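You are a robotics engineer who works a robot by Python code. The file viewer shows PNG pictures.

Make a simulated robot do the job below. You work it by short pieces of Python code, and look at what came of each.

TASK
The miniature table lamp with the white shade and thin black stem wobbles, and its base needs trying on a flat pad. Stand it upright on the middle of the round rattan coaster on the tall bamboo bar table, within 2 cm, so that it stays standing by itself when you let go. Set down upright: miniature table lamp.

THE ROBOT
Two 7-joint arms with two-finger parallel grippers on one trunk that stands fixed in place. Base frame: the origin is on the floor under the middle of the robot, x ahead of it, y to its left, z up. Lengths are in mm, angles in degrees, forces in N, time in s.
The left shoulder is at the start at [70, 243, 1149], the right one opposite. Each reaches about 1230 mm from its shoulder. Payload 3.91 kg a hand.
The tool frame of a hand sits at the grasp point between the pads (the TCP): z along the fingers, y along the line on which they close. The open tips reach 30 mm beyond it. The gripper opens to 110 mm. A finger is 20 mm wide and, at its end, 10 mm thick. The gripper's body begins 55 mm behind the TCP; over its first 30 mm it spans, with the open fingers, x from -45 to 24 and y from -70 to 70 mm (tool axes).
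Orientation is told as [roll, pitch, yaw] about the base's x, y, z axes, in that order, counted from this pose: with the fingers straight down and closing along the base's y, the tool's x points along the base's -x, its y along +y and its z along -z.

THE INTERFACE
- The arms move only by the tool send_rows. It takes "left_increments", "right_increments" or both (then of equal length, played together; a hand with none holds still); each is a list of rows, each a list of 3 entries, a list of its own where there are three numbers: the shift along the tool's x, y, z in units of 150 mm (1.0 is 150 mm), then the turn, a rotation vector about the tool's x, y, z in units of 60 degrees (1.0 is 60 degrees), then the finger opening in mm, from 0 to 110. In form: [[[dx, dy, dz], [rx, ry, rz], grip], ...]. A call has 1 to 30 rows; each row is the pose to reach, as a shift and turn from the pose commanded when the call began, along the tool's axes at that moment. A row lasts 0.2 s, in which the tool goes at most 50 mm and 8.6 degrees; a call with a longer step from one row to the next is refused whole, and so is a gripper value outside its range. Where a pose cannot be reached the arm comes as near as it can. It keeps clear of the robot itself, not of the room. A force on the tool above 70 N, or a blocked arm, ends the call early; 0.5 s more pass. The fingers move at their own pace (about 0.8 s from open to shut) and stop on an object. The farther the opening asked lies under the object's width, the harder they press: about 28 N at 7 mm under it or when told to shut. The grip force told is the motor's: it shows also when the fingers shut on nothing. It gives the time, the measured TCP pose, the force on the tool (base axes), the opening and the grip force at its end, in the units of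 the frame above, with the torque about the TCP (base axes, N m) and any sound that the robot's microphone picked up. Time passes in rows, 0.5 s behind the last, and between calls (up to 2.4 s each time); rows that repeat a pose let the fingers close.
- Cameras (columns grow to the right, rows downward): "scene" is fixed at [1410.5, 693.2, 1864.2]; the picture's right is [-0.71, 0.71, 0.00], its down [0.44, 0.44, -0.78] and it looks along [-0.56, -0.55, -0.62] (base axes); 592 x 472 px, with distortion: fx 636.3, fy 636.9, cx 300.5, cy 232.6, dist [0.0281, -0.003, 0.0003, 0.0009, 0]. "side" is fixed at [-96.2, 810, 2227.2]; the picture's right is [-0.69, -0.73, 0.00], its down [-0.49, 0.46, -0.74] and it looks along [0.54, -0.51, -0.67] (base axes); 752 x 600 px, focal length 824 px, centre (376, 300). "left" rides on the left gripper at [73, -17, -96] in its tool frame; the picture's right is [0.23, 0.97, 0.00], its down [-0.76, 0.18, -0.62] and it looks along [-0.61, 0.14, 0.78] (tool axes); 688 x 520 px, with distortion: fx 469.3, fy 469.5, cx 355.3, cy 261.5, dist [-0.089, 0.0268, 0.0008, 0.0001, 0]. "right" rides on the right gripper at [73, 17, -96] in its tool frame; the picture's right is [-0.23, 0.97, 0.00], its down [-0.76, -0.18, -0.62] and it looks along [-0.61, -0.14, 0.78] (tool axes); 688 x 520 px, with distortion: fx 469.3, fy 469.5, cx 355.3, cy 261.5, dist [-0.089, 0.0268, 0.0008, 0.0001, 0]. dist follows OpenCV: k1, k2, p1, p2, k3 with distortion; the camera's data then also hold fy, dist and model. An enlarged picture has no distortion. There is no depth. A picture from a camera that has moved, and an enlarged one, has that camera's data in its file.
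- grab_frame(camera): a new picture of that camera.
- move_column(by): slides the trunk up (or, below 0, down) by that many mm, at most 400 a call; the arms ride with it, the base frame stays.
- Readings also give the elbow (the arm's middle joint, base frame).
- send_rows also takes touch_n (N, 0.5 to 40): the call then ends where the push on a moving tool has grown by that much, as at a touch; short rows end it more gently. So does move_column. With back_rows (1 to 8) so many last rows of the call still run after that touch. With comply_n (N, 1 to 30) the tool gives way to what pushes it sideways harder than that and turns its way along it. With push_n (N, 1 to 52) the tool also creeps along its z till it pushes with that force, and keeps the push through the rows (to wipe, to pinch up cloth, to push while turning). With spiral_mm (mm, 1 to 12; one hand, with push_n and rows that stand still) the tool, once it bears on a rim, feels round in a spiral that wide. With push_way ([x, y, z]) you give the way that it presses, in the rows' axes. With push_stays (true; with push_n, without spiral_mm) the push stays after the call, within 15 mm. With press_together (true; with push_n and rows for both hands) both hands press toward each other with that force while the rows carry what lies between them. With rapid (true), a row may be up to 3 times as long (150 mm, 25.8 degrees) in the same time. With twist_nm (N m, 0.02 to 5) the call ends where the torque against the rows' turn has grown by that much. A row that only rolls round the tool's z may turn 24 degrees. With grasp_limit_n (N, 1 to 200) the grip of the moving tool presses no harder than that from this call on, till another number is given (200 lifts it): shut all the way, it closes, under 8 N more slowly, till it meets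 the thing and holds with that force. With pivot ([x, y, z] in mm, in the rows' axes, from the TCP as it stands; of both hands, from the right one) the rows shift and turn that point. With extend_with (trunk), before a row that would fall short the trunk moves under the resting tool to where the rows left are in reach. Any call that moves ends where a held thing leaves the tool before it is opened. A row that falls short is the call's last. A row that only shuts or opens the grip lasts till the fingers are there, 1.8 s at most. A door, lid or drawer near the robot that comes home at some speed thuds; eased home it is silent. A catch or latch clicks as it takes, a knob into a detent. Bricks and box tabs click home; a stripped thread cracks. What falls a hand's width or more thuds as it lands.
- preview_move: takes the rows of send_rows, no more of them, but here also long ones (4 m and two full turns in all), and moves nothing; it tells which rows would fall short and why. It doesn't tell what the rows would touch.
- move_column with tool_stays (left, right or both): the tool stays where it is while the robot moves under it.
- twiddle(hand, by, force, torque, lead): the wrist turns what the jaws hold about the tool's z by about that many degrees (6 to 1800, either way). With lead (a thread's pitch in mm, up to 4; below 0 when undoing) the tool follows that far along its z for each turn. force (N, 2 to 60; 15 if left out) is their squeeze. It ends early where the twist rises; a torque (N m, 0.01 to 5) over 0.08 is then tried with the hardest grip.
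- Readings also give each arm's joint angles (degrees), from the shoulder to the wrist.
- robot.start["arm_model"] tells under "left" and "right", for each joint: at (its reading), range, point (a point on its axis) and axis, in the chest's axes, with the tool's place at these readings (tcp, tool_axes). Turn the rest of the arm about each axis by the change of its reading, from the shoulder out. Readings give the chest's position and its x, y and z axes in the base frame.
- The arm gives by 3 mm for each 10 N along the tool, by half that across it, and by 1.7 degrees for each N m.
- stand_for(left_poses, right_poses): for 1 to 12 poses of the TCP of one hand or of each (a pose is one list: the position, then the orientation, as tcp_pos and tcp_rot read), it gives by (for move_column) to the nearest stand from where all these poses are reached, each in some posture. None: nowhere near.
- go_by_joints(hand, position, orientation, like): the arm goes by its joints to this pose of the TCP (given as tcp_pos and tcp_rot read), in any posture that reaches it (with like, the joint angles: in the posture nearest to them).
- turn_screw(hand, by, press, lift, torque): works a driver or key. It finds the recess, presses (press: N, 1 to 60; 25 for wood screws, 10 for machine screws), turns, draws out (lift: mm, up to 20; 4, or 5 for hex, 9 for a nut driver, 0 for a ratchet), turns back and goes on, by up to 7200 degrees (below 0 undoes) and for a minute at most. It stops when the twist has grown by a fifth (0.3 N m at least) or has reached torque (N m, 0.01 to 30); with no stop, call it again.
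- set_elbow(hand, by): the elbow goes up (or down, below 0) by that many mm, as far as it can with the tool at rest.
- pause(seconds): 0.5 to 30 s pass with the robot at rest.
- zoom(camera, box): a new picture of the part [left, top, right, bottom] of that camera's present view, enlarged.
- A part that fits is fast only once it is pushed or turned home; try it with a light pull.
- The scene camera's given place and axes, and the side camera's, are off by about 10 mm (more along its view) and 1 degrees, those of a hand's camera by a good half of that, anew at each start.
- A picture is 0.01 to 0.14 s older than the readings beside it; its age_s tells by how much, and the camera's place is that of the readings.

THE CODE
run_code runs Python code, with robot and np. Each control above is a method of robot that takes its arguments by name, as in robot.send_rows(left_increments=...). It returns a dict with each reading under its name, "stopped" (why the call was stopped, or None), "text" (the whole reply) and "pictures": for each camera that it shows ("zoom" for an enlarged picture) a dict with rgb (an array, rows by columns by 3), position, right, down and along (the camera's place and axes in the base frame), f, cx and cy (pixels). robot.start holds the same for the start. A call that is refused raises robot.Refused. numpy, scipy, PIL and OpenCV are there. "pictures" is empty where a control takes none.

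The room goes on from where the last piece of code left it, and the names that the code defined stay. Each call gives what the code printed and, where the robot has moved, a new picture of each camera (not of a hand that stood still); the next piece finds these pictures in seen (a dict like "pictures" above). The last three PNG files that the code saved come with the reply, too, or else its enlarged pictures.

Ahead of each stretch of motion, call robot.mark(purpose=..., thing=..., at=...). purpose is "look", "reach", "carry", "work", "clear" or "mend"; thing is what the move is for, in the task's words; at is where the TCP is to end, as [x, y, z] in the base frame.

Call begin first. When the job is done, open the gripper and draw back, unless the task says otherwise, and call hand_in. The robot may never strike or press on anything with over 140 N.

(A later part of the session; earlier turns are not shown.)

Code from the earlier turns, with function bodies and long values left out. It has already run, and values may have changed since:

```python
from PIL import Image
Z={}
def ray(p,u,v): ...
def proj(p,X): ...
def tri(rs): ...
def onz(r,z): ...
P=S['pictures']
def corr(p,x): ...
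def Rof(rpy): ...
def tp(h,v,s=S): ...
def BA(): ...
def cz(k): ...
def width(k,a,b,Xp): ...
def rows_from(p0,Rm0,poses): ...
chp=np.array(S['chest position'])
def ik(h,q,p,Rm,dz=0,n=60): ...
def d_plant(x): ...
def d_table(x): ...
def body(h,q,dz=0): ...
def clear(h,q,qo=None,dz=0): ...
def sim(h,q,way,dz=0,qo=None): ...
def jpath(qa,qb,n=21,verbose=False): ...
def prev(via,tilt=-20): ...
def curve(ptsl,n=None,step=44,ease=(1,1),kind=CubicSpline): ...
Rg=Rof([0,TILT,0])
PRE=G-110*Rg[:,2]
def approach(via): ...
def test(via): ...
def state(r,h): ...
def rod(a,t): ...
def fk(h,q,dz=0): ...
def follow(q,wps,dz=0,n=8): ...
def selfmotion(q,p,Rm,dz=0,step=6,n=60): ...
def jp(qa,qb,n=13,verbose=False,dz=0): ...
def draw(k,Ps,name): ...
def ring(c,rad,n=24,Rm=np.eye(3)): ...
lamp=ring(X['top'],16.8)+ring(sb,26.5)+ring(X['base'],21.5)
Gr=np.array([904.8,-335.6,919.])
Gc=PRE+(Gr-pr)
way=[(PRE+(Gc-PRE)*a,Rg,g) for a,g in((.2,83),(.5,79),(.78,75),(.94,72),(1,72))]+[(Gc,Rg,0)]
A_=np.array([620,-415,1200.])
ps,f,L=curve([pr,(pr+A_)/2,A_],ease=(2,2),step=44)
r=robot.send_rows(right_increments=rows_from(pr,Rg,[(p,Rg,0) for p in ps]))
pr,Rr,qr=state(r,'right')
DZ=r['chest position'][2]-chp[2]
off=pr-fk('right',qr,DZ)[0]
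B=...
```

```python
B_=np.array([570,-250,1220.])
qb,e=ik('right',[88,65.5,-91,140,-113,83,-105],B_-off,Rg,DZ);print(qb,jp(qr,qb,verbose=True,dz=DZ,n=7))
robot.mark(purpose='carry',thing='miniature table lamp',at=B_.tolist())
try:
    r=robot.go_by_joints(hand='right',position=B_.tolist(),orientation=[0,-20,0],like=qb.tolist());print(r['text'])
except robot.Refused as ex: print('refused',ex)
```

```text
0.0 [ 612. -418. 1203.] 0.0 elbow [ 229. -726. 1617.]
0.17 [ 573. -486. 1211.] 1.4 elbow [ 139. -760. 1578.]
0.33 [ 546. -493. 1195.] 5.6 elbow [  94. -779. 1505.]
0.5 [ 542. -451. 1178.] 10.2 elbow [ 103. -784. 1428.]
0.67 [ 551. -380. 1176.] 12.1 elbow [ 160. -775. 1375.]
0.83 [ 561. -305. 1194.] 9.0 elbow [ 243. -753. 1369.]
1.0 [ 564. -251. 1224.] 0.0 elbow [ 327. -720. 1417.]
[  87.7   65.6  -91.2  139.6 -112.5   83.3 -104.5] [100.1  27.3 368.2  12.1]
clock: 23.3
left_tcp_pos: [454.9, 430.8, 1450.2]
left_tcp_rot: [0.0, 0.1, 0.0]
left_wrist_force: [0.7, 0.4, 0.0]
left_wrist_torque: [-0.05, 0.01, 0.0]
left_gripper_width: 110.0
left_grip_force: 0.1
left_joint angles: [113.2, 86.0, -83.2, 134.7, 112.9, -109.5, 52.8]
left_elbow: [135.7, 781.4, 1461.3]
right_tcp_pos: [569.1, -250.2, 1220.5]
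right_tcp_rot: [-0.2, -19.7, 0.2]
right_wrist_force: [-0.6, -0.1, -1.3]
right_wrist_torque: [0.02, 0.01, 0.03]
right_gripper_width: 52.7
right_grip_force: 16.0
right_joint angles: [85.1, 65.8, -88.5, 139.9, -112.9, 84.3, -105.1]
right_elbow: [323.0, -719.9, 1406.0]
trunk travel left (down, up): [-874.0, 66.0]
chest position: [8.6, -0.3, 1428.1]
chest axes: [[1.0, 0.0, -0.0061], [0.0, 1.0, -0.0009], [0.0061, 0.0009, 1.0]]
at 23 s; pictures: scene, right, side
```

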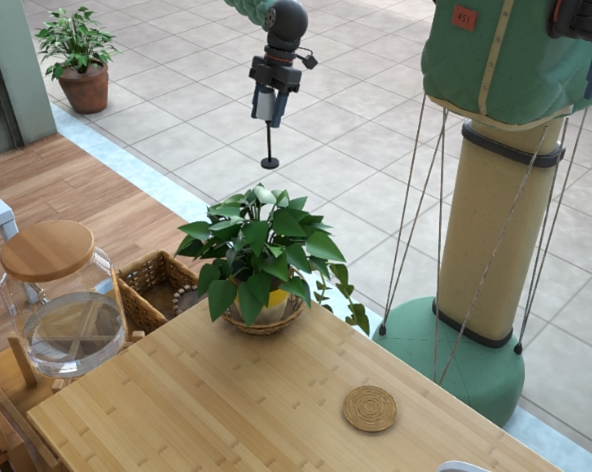

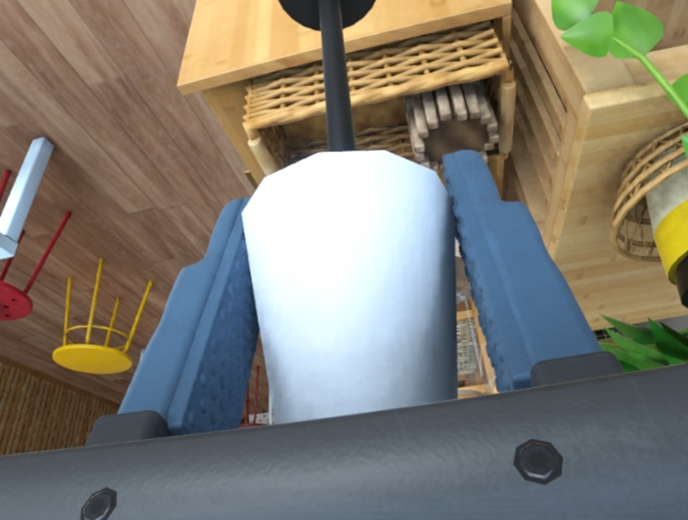

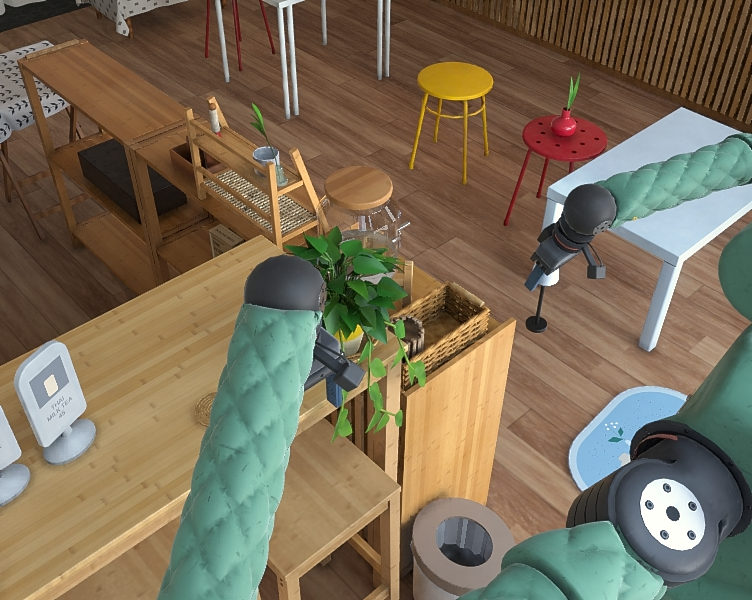

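```python
r4=r
pr,Rr,qr=state(r,'right');ql=state(r,'left')[2]
print('coaster again',tri([ray(cz('scene_c'),297.5,221),ray(cz('side_q2'),53,507),ray(cz('left_c'),343,271),ray(cz('left_c2'),338,264)]))
D=[(151,185),(153,203),(170,228),(166,259),(184,304),(222,260),(273,332),(299,362),(337,336),(380,334),(484,344),(537,218),(508,255),(489,158),(530,161),(541,143),(435,232),(400,315),(453,306),(325,276),(279,192),(300,224),(356,38),(220,92),(491,290)]
for a in B if False else [(473,331),(489,416),(436,251),(386,253),(162,42),(333,207)]:
    for b in D:
        Xp,e=tri([ray(cz('left_p'),*a),ray(cz('side_q2'),*b)])
        if e[0]<1.2 and np.hypot(Xp[0]-870,Xp[1]-20)<260: print(a,b,Xp,e[0],'scene',proj(cz('scene_p'),Xp))
H=np.array([880,321,1172.])
ps,f,L=curve([pr,[590,0,1240],[655,210,1240],[765,318,1218],H],ease=(2,3),step=44);print(len(ps),L)
q=qr.copy()
for p in ps:
    q,e=ik('right',q,p-off,Rg,DZ)
    lp=p+np.array([[0,0,z] for z in np.linspace(-144,40,8)])
    print(p.round(),'elbow',fk('right',q,DZ)[2][3].round(),'arm clr',clear('right',q,ql,DZ).round(),'lamp clr',(d_plant(lp).min()-27).round())
rr=rows_from(pr,Rg,[(p,Rg,0) for p in ps])
print(robot.preview_move(right_increments=rr+rows_from(pr,Rg,[(H-[0,0,30],Rg,0)]))['text'])
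```

```text
coaster again (array([ 879.7,  321. , 1003.4]), [0.4, 1.3, 0.2, 1.1])
(489, 416) (184, 304) [ 878.5  183.3 1129.3] 0.9 scene [387.4 357.7]
(436, 251) (299, 362) [ 790.7  145.7 1107.4] 0.9 scene [437.1 287.8]
(162, 42) (484, 344) [ 706.1   35.7 1113.4] 0.0 scene [406.2 157.1]
(333, 207) (400, 315) [ 685.9  135.1 1223.4] 0.5 scene [534.6  80.1]
20 757.3144831711974
[ 570. -236. 1222.] elbow [ 341. -712. 1407.] arm clr [157. 287. 335.] lamp clr 133.0
[ 571. -207. 1224.] elbow [ 373. -692. 1406.] arm clr [153. 281. 335.] lamp clr 114.0
[ 574. -164. 1228.] elbow [ 418. -658. 1405.] arm clr [146. 276. 335.] lamp clr 94.0
[ 577. -121. 1232.] elbow [ 459. -620. 1405.] arm clr [129. 276. 335.] lamp clr 86.0
[ 581.  -78. 1235.] elbow [ 494. -579. 1405.] arm clr [115. 276. 335.] lamp clr 82.0
[ 585.  -35. 1238.] elbow [ 525. -536. 1405.] arm clr [107. 275. 335.] lamp clr 78.0
[ 591.    8. 1240.] elbow [ 550. -492. 1406.] arm clr [104. 273. 306.] lamp clr 72.0
[ 598.   50. 1242.] elbow [ 571. -449. 1406.] arm clr [ 99. 270. 271.] lamp clr 65.0
[ 608.   92. 1243.] elbow [ 586. -406. 1407.] arm clr [ 87. 265. 234.] lamp clr 55.0
[ 621.  134. 1243.] elbow [ 597. -365. 1407.] arm clr [ 78. 258. 200.] lamp clr 43.0
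[ 637.  174. 1242.] elbow [ 605. -325. 1407.] arm clr [ 72. 249. 172.] lamp clr 32.0
[ 656.  212. 1240.] elbow [ 609. -288. 1407.] arm clr [ 70. 238. 153.] lamp clr 44.0
[ 680.  248. 1237.] elbow [ 611. -253. 1406.] arm clr [ 69. 225. 146.] lamp clr 72.0
[ 709.  281. 1232.] elbow [ 611. -220. 1405.] arm clr [ 71. 212. 155.] lamp clr 92.0
[ 742.  307. 1225.] elbow [ 608. -190. 1402.] arm clr [ 71. 198. 178.] lamp clr 99.0
[ 780.  322. 1213.] elbow [ 605. -168. 1397.] arm clr [ 66. 185. 213.] lamp clr 101.0
[ 821.  326. 1197.] elbow [ 603. -153. 1390.] arm clr [ 55. 169. 247.] lamp clr 96.0
[ 850.  324. 1185.] elbow [ 600. -143. 1384.] arm clr [ 48. 157. 271.] lamp clr 91.0
[ 870.  322. 1176.] elbow [ 599. -137. 1380.] arm clr [ 44. 148. 287.] lamp clr 88.0
[ 880.  321. 1172.] elbow [ 598. -133. 1378.] arm clr [ 43. 144. 293.] lamp clr 87.0
every row is in reach
at 23 s; pictures: scene, side
```

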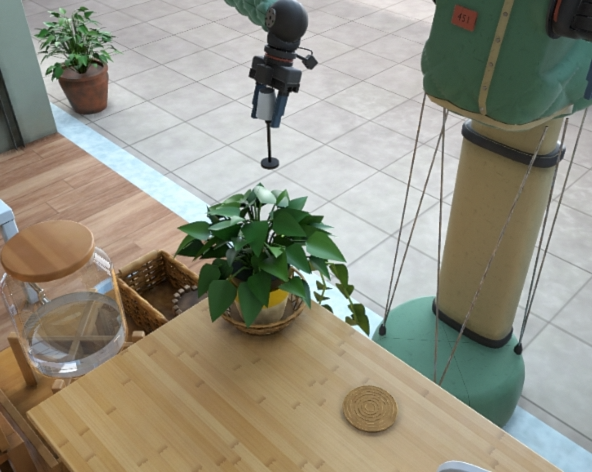

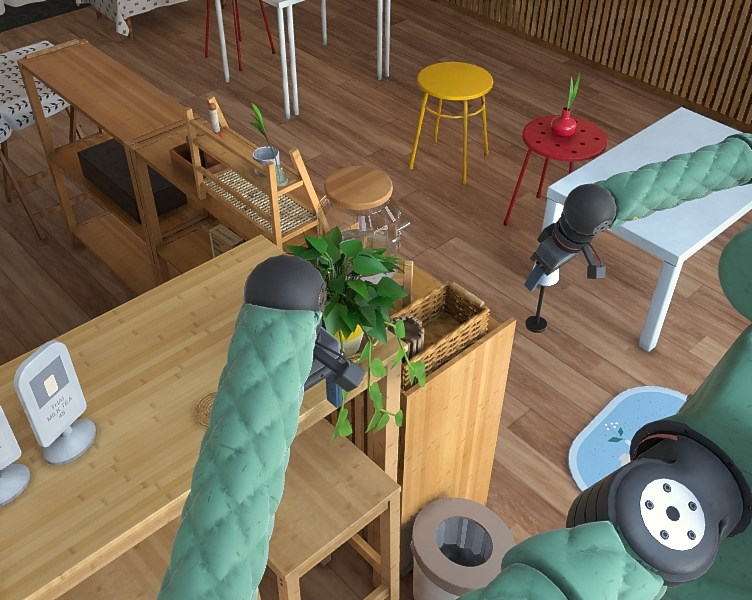

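```python
def poly(k,L,n=15):
    out=[]
    for a,b in zip(L[:-1],L[1:]): out+=[ray(cz(k),*(np.array(a)+(np.array(b)-a)*s)) for s in np.linspace(0,1,n)]
    return out
for Ll,Ls in (([(160,230),(195,187),(232,146),(252,120)],[(361,305),(375,378),(368,515),(360,570)]),([(155,130),(172,112),(168,72),(146,50)],[(422,305),(440,338),(437,455),(460,508),(505,524)]),([(20,168),(38,120),(54,80)],[(476,284),(502,296),(535,388),(560,415)])):
    rs=poly('side_q2',Ls)
    for a in Ll:
        ra=ray(cz('left_0'),*a);print(a,min((tri([ra,b]) for b in rs),key=lambda t:t[1][0]))
    print()
```

```text
(160, 230) (array([ 775.1,   92. , 1109.3]), [0.6, 0.6])
(195, 187) (array([ 736.9,  116.7, 1098.6]), [1.0, 1.0])
(232, 146) (array([ 729.2,  130.7, 1030.1]), [0.3, 0.3])
(252, 120) (array([726.8, 138. , 971.6]), [0.1, 0.1])

(155, 130) (array([ 729. ,   61.9, 1029.2]), [0.2, 0.2])
(172, 112) (array([ 722.4,   68.2, 1000.5]), [0.3, 0.3])
(168, 72) (array([719.2,  35.4, 909.8]), [0.3, 0.3])
(146, 50) (array([715.5,  -3.1, 866.3]), [1.0, 1.0])

(20, 168) (array([ 762.8,  -35.8, 1077.3]), [0.1, 0.1])
(38, 120) (array([ 949.1, -281.3,  643.8]), [0.1, 0.1])
(54, 80) (array([725.9, -55. , 972.5]), [0.1, 0.1])
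at 23 s; pictures: none, as the robot has not moved
```

```python
robot.mark(purpose='carry',thing='miniature table lamp',at=[880,321,1147])
r=robot.send_rows(right_increments=rr);print(r['text'])
r5=r
Z['scene_h']=robot.zoom(camera='scene',box=[290,280,470,440])['pictures']['zoom']
Z['left_h']=robot.zoom(camera='left',box=[130,235,300,363])['pictures']['zoom']
Z['right_h']=robot.zoom(camera='right',box=[200,0,460,195])['pictures']['zoom']
```

```text
clock: 27.7
left_tcp_pos: [455.2, 431.0, 1449.2]
left_tcp_rot: [0.0, 0.1, 0.0]
left_wrist_force: [0.3, 0.8, -0.3]
left_wrist_torque: [0.0, 0.03, 0.0]
left_gripper_width: 110.0
left_grip_force: 0.0
left_joint angles: [113.5, 85.5, -82.8, 135.3, 113.5, -109.7, 54.0]
left_elbow: [140.5, 778.8, 1463.4]
right_tcp_pos: [880.3, 321.0, 1172.7]
right_tcp_rot: [0.1, -19.9, 0.1]
right_wrist_force: [-0.1, 0.0, -0.8]
right_wrist_torque: [0.01, -0.01, 0.0]
right_gripper_width: 52.7
right_grip_force: 16.2
right_joint angles: [85.0, -6.6, -90.5, 63.7, -113.9, 80.8, -107.8]
right_elbow: [599.3, -144.0, 1382.4]
right joints allow a turn about the tool's z of: [300.0, -60.0]
trunk travel left (down, up): [-874.0, 66.0]
chest position: [12.8, 8.6, 1428.1]
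chest axes: [[1.0, 0.0, -0.0087], [0.0, 1.0, -0.0059], [0.0087, 0.0059, 0.9999]]
at 28 s; pictures: scene, right, side, 074_zoom.png, 075_zoom.png, 076_zoom.png
```

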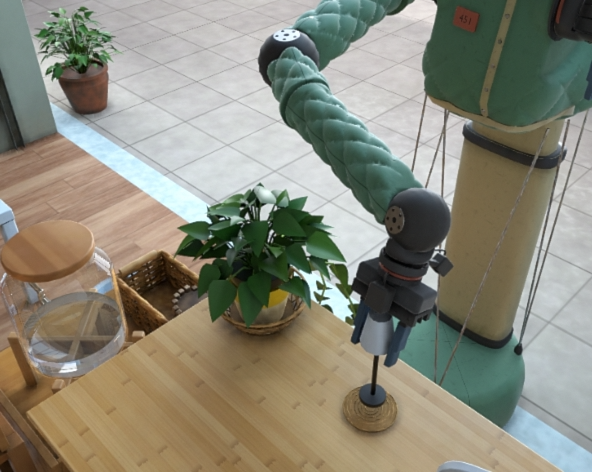

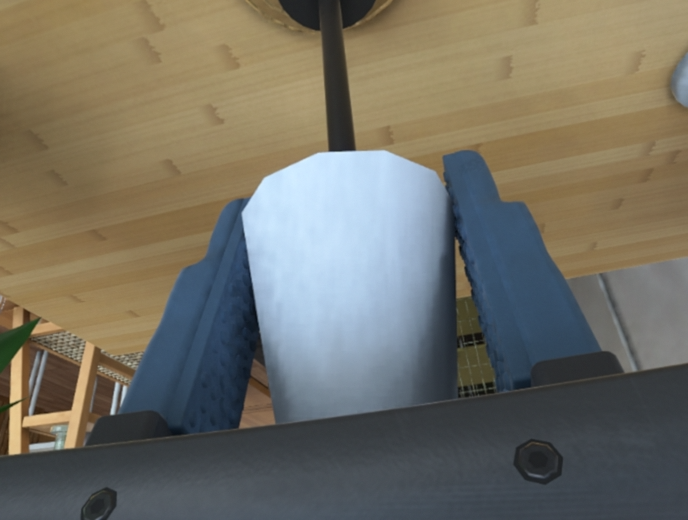

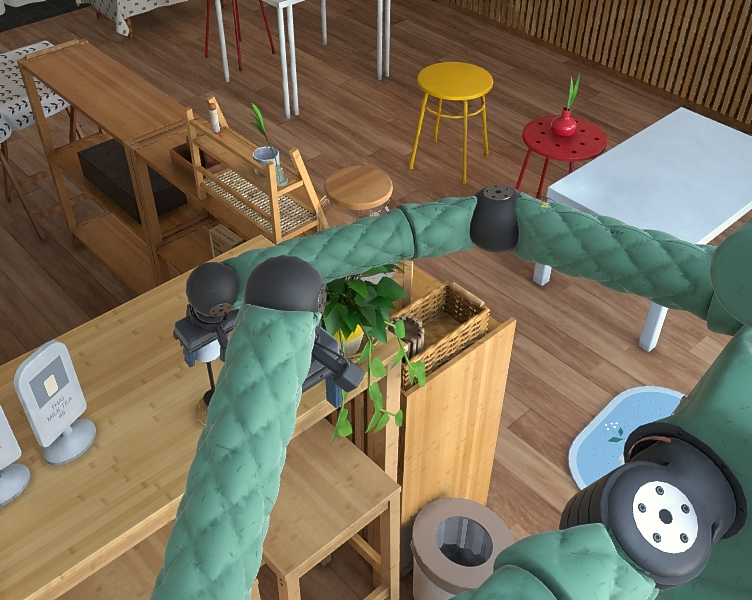

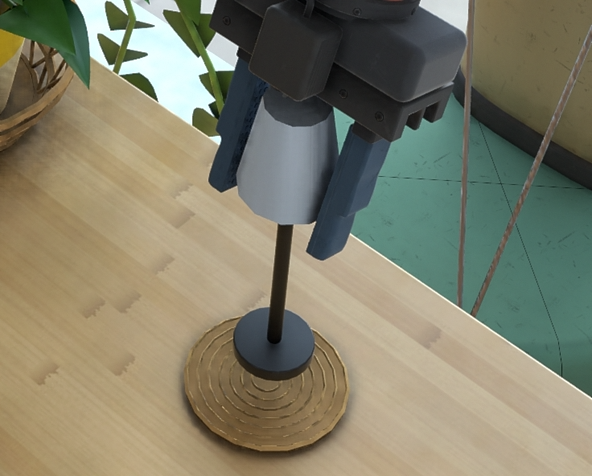

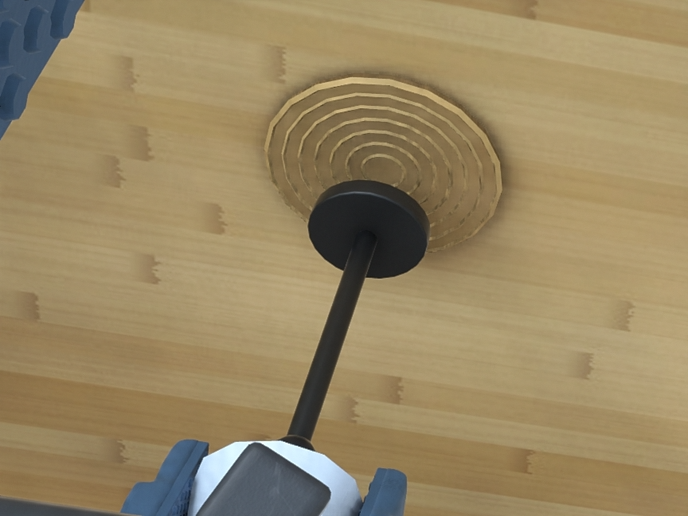

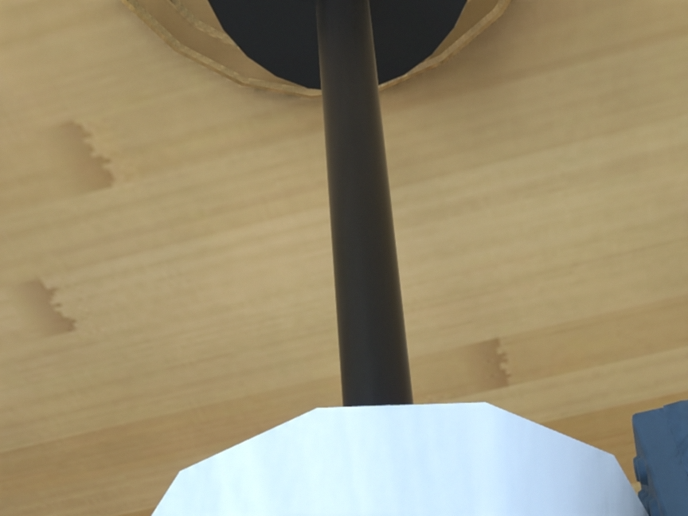

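```python
cc,e=tri([ray(cz('scene_c'),297.5,221),ray(cz('left_h'),383,172)]);print('coaster',cc,e)
bb,e=tri([ray(cz('scene_h'),274,340),ray(cz('left_h'),367.5,235.5)]);print('base top',bb,e,'offset',bb-cc)
def axis(obs):
    N=[np.cross(ray(cz(k),*a)[1],ray(cz(k),*b)[1]) for k,a,b in obs];N=[n/np.linalg.norm(n) for n in N]
    v=np.linalg.svd(np.array(N))[2][-1];v*=np.sign(v[2]);return np.degrees(v[:2])
print('lean',axis([('scene_h',(274,338),(285.5,226)),('left_h',(364.5,243),(300,436)),('right_h',(343,5),(378,404))]))
draw('scene_h',ring(bb,21.5)+ring(bb+[0,0,122.2],26.5)+ring(bb+[0,0,180.7],16.8)+[bb+[0,0,z] for z in range(0,90,15)]+ring(bb-[0,0,6],21.5),'h1.png')
draw('left_h',ring(bb,21.5)+ring(bb+[0,0,122.2],26.5)+[bb+[0,0,z] for z in range(0,100,15)]+ring(bb-[0,0,6],21.5),'h2.png')
```

```text
coaster [ 880.1  320.8 1003.6] [0.5, 0.5]
base top [ 880.4  323.  1039.1] [0.6, 0.6] offset [ 0.3  2.2 35.6]
lean [ 0.1 -0.1]
at 28 s; pictures: h1.png, h2.png
```

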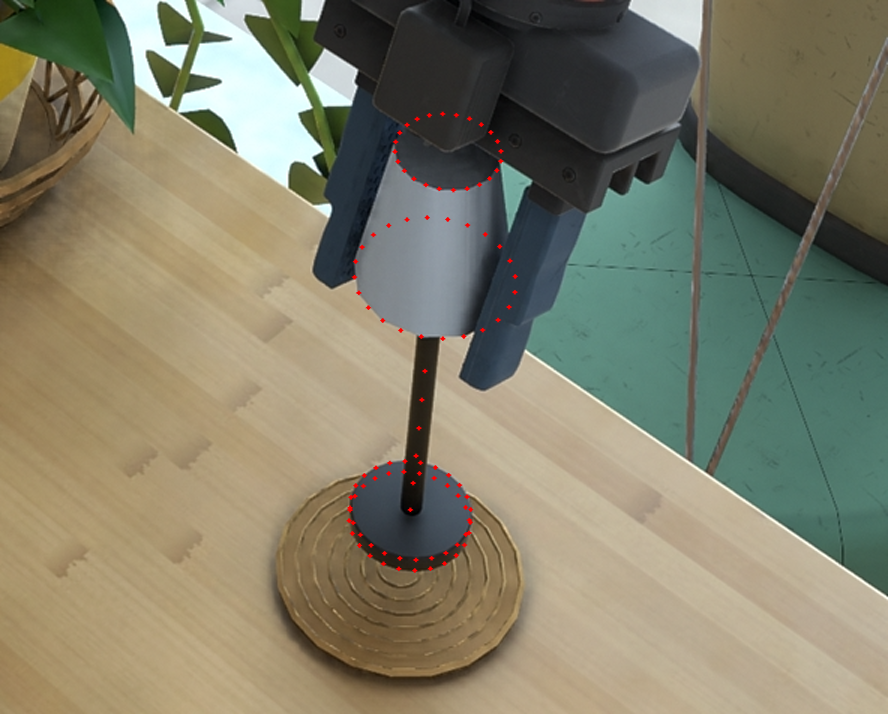

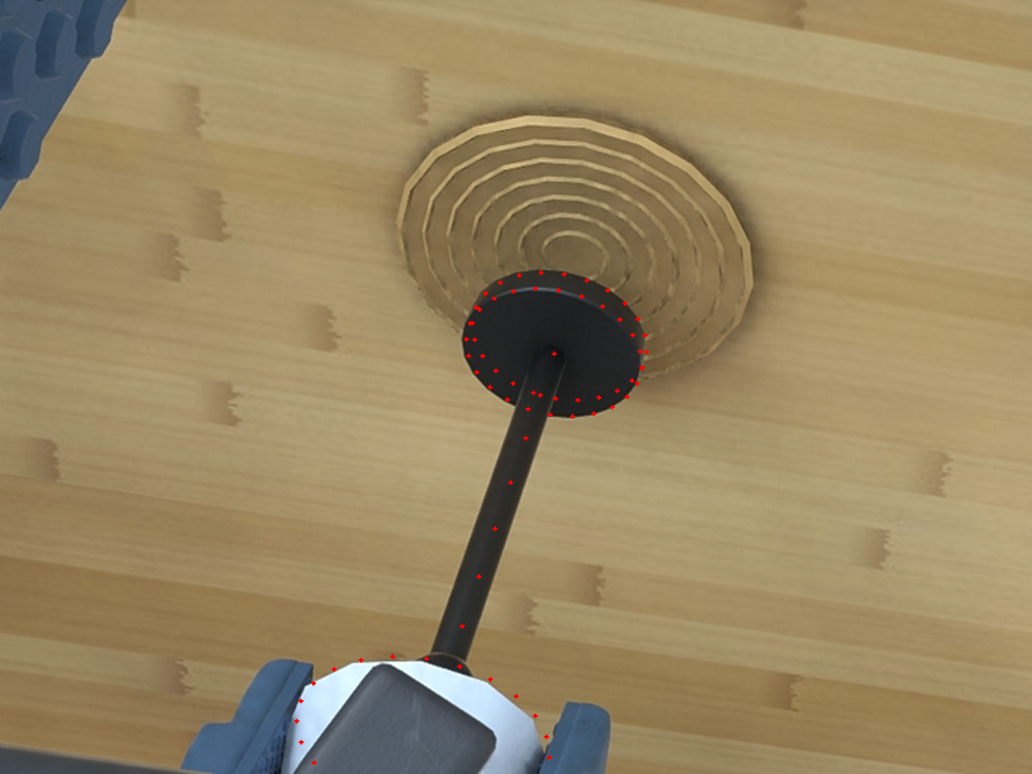

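```python
pr,Rr,qr=state(r,'right')
ds=[5,10,15,20,24,26.5,28,29,30,31,32,33]
way=[(pr+[-0.3*min(1,d/20),-2*min(1,d/20),-d],Rg,0) for d in ds]
robot.mark(purpose='carry',thing='miniature table lamp',at=[880,319,1143])
r=robot.send_rows(right_increments=rows_from(pr,Rg,way),touch_n=2.0);print(r['text'])
r6=r
Z['scene_d']=robot.zoom(camera='scene',box=[320,370,420,450])['pictures']['zoom']
Z['left_d']=robot.zoom(camera='left',box=[130,235,300,363])['pictures']['zoom']
```

```text
clock: 30.2
left_tcp_pos: [455.3, 430.9, 1449.1]
left_tcp_rot: [0.0, 0.1, 0.0]
left_wrist_force: [0.7, 0.4, -0.8]
left_wrist_torque: [-0.03, -0.01, -0.03]
left_gripper_width: 110.0
left_grip_force: 0.0
left_joint angles: [113.5, 85.5, -82.8, 135.3, 113.5, -109.6, 53.9]
left_elbow: [140.5, 778.8, 1463.4]
right_tcp_pos: [880.5, 319.2, 1142.9]
right_tcp_rot: [0.0, -19.9, 0.1]
right_wrist_force: [0.3, 0.2, 0.3]
right_wrist_torque: [-0.01, 0.03, 0.01]
right_gripper_width: 52.7
right_grip_force: 16.3
right_joint angles: [83.5, -6.6, -91.8, 63.1, -114.7, 79.2, -107.5]
right_elbow: [598.7, -143.9, 1366.0]
right joints allow a turn about the tool's z of: [300.0, -60.0]
trunk travel left (down, up): [-874.0, 66.0]
chest position: [12.6, 8.5, 1428.1]
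chest axes: [[1.0, 0.0, -0.0085], [0.0, 1.0, -0.0058], [0.0085, 0.0058, 0.9999]]
stopped in row 10 (right hand): the force on the tool changed by as much as was asked; the commanded pose now lies on the row's line, as far along as the tool got
at 30 s; pictures: scene, right, side, 079_zoom.png, 080_zoom.png
```

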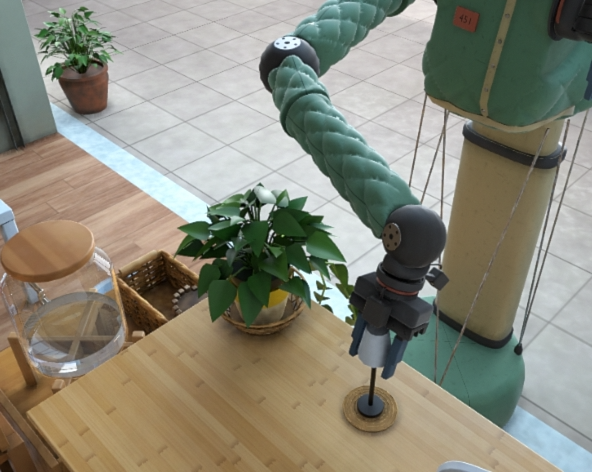

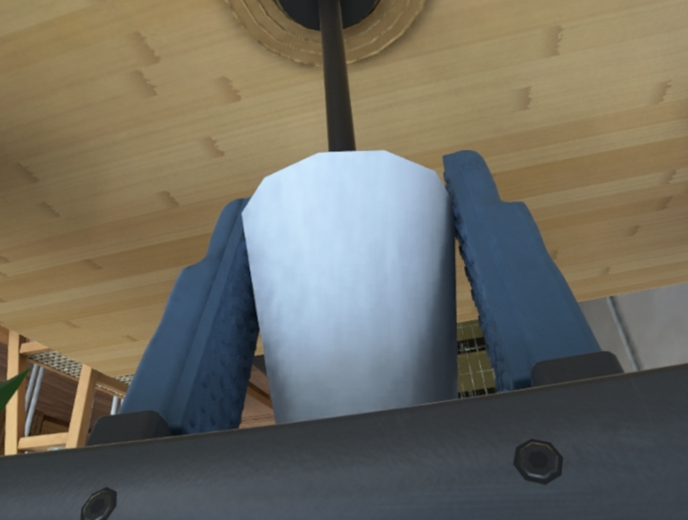

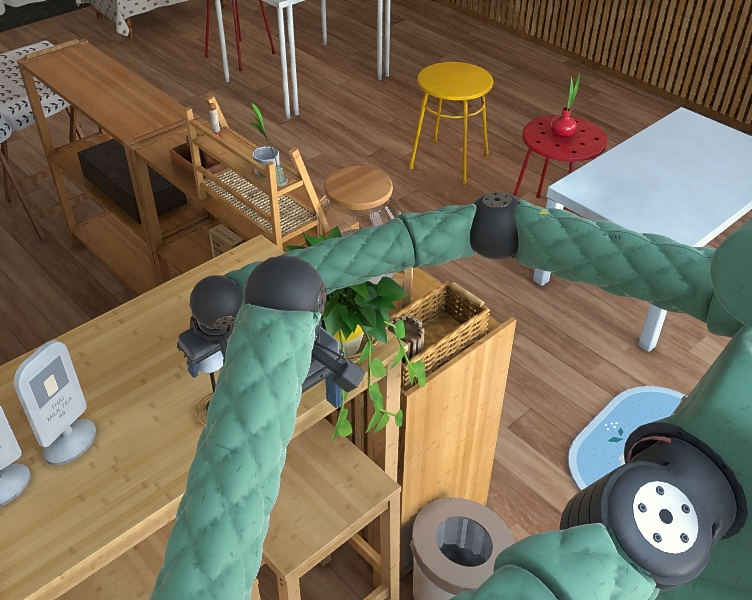

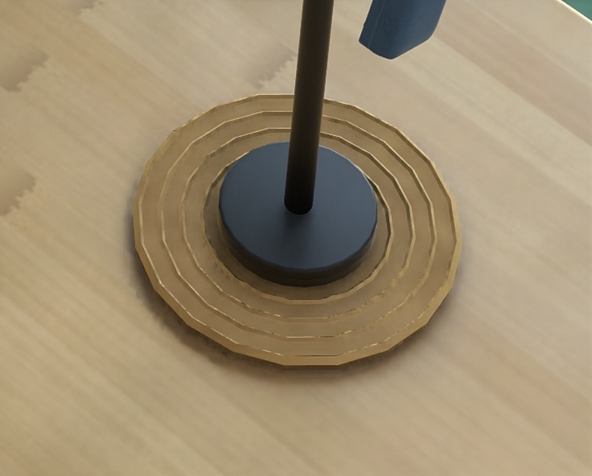

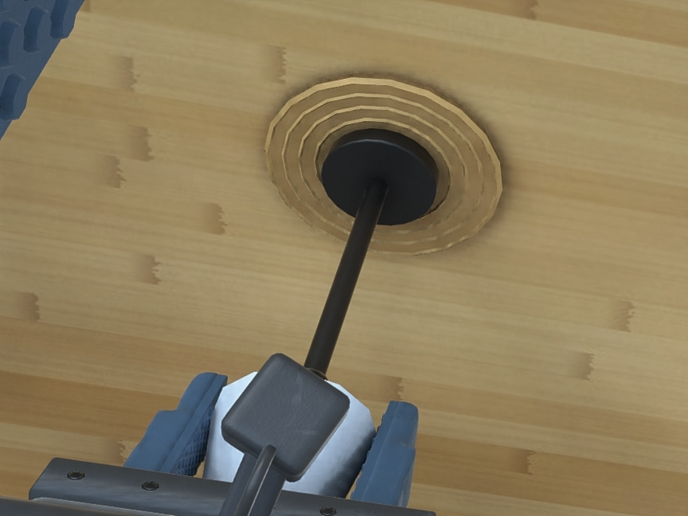

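```python
pr,Rr,qr=state(r,'right')
rows=[[[0,0,-d/150],[0,0,0],g] for d,g in((0,58),(0,82),(10,85),(35,85),(75,85),(115,85),(140,85),(150,85))]
robot.mark(purpose='clear',thing='miniature table lamp',at=(pr-150*Rg[:,2]).tolist())
r=robot.send_rows(right_increments=rows);print(r['text'])
Z['scene_e']=robot.zoom(camera='scene',box=[290,280,470,440])['pictures']['zoom']
Z['left_e']=robot.zoom(camera='left',box=[130,235,300,363])['pictures']['zoom']
```

```text
clock: 32.8
left_tcp_pos: [455.5, 430.6, 1449.0]
left_tcp_rot: [0.0, 0.1, 0.0]
left_wrist_force: [-0.3, -0.4, -0.5]
left_wrist_torque: [-0.02, 0.01, -0.03]
left_gripper_width: 110.0
left_grip_force: 0.1
left_joint angles: [113.3, 85.5, -83.0, 135.3, 113.3, -109.5, 53.9]
left_elbow: [143.2, 779.6, 1467.3]
right_tcp_pos: [828.0, 320.4, 1283.9]
right_tcp_rot: [-0.2, -19.8, 0.2]
right_wrist_force: [0.0, 0.2, -0.6]
right_wrist_torque: [0.01, -0.02, 0.0]
right_gripper_width: 85.2
right_grip_force: 0.0
right_joint angles: [91.0, -4.2, -86.7, 72.9, -109.7, 88.5, -103.2]
right_elbow: [606.4, -165.8, 1440.1]
right joints allow a turn about the tool's z of: [300.0, -70.0]
trunk travel left (down, up): [-874.0, 66.0]
chest position: [13.1, 7.5, 1430.3]
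chest axes: [[1.0, -0.0001, -0.0084], [0.0, 1.0, -0.0055], [0.0084, 0.0055, 0.9999]]
at 33 s; pictures: scene, right, side, 083_zoom.png, 084_zoom.png
```

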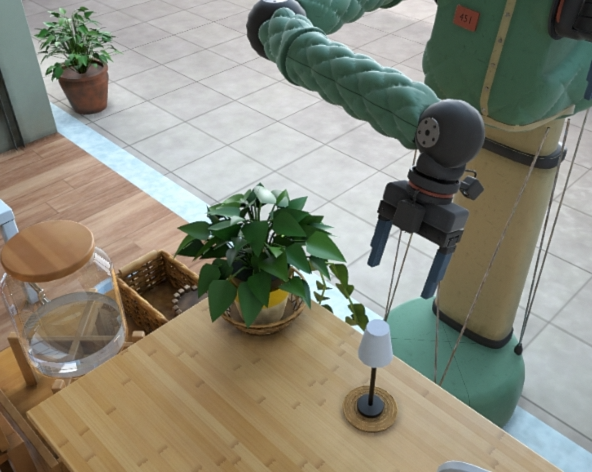

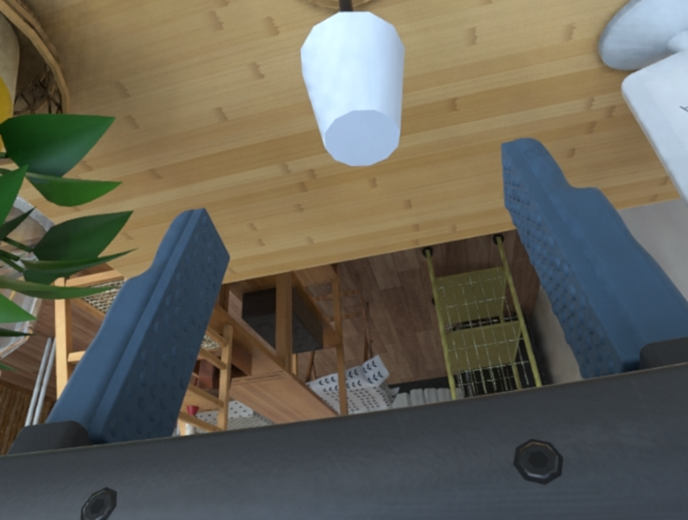

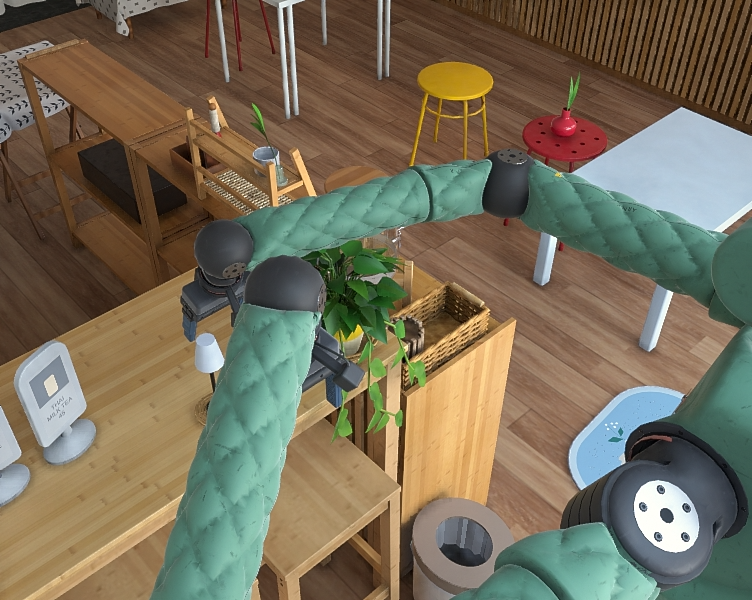

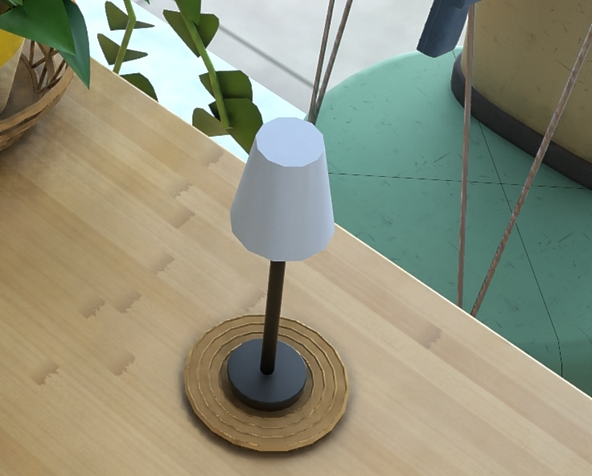

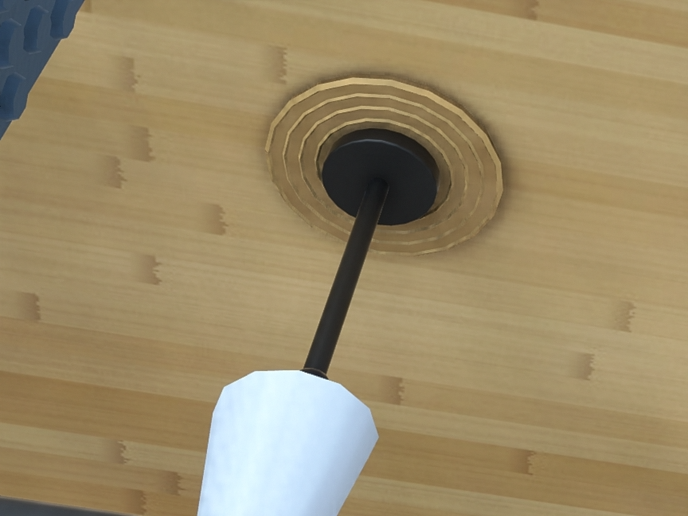

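```python
cc,_=tri([ray(cz('scene_c'),297.5,221),ray(cz('left_e'),384,172)])
bb,e=tri([ray(cz('scene_e'),267.5,370.5),ray(cz('left_e'),379,183)]);print('offset from coaster middle',bb-cc,e)
print('lean',axis([('scene_e',(267.5,368),(290,142)),('left_e',(376,190),(317,365))]))
now=robot.grab_frame(camera='scene')['pictures']['scene']['rgb']
Image.fromarray(np.hstack([P['scene']['rgb'][170:,:500],now[170:,:500]])).save('cmp.png')
```

```text
offset from coaster middle [-0.1 -0.3  6.7] [0.6, 0.6]
lean [0.5 0.2]
at 33 s; pictures: cmp.png
```

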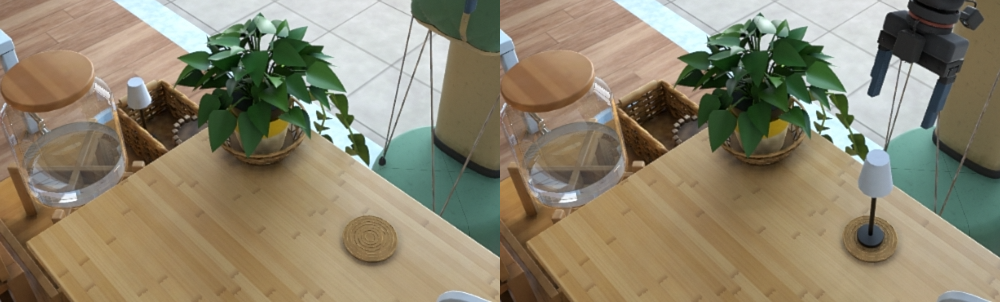

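Request:
hand_in()

```text
Handed in.
```

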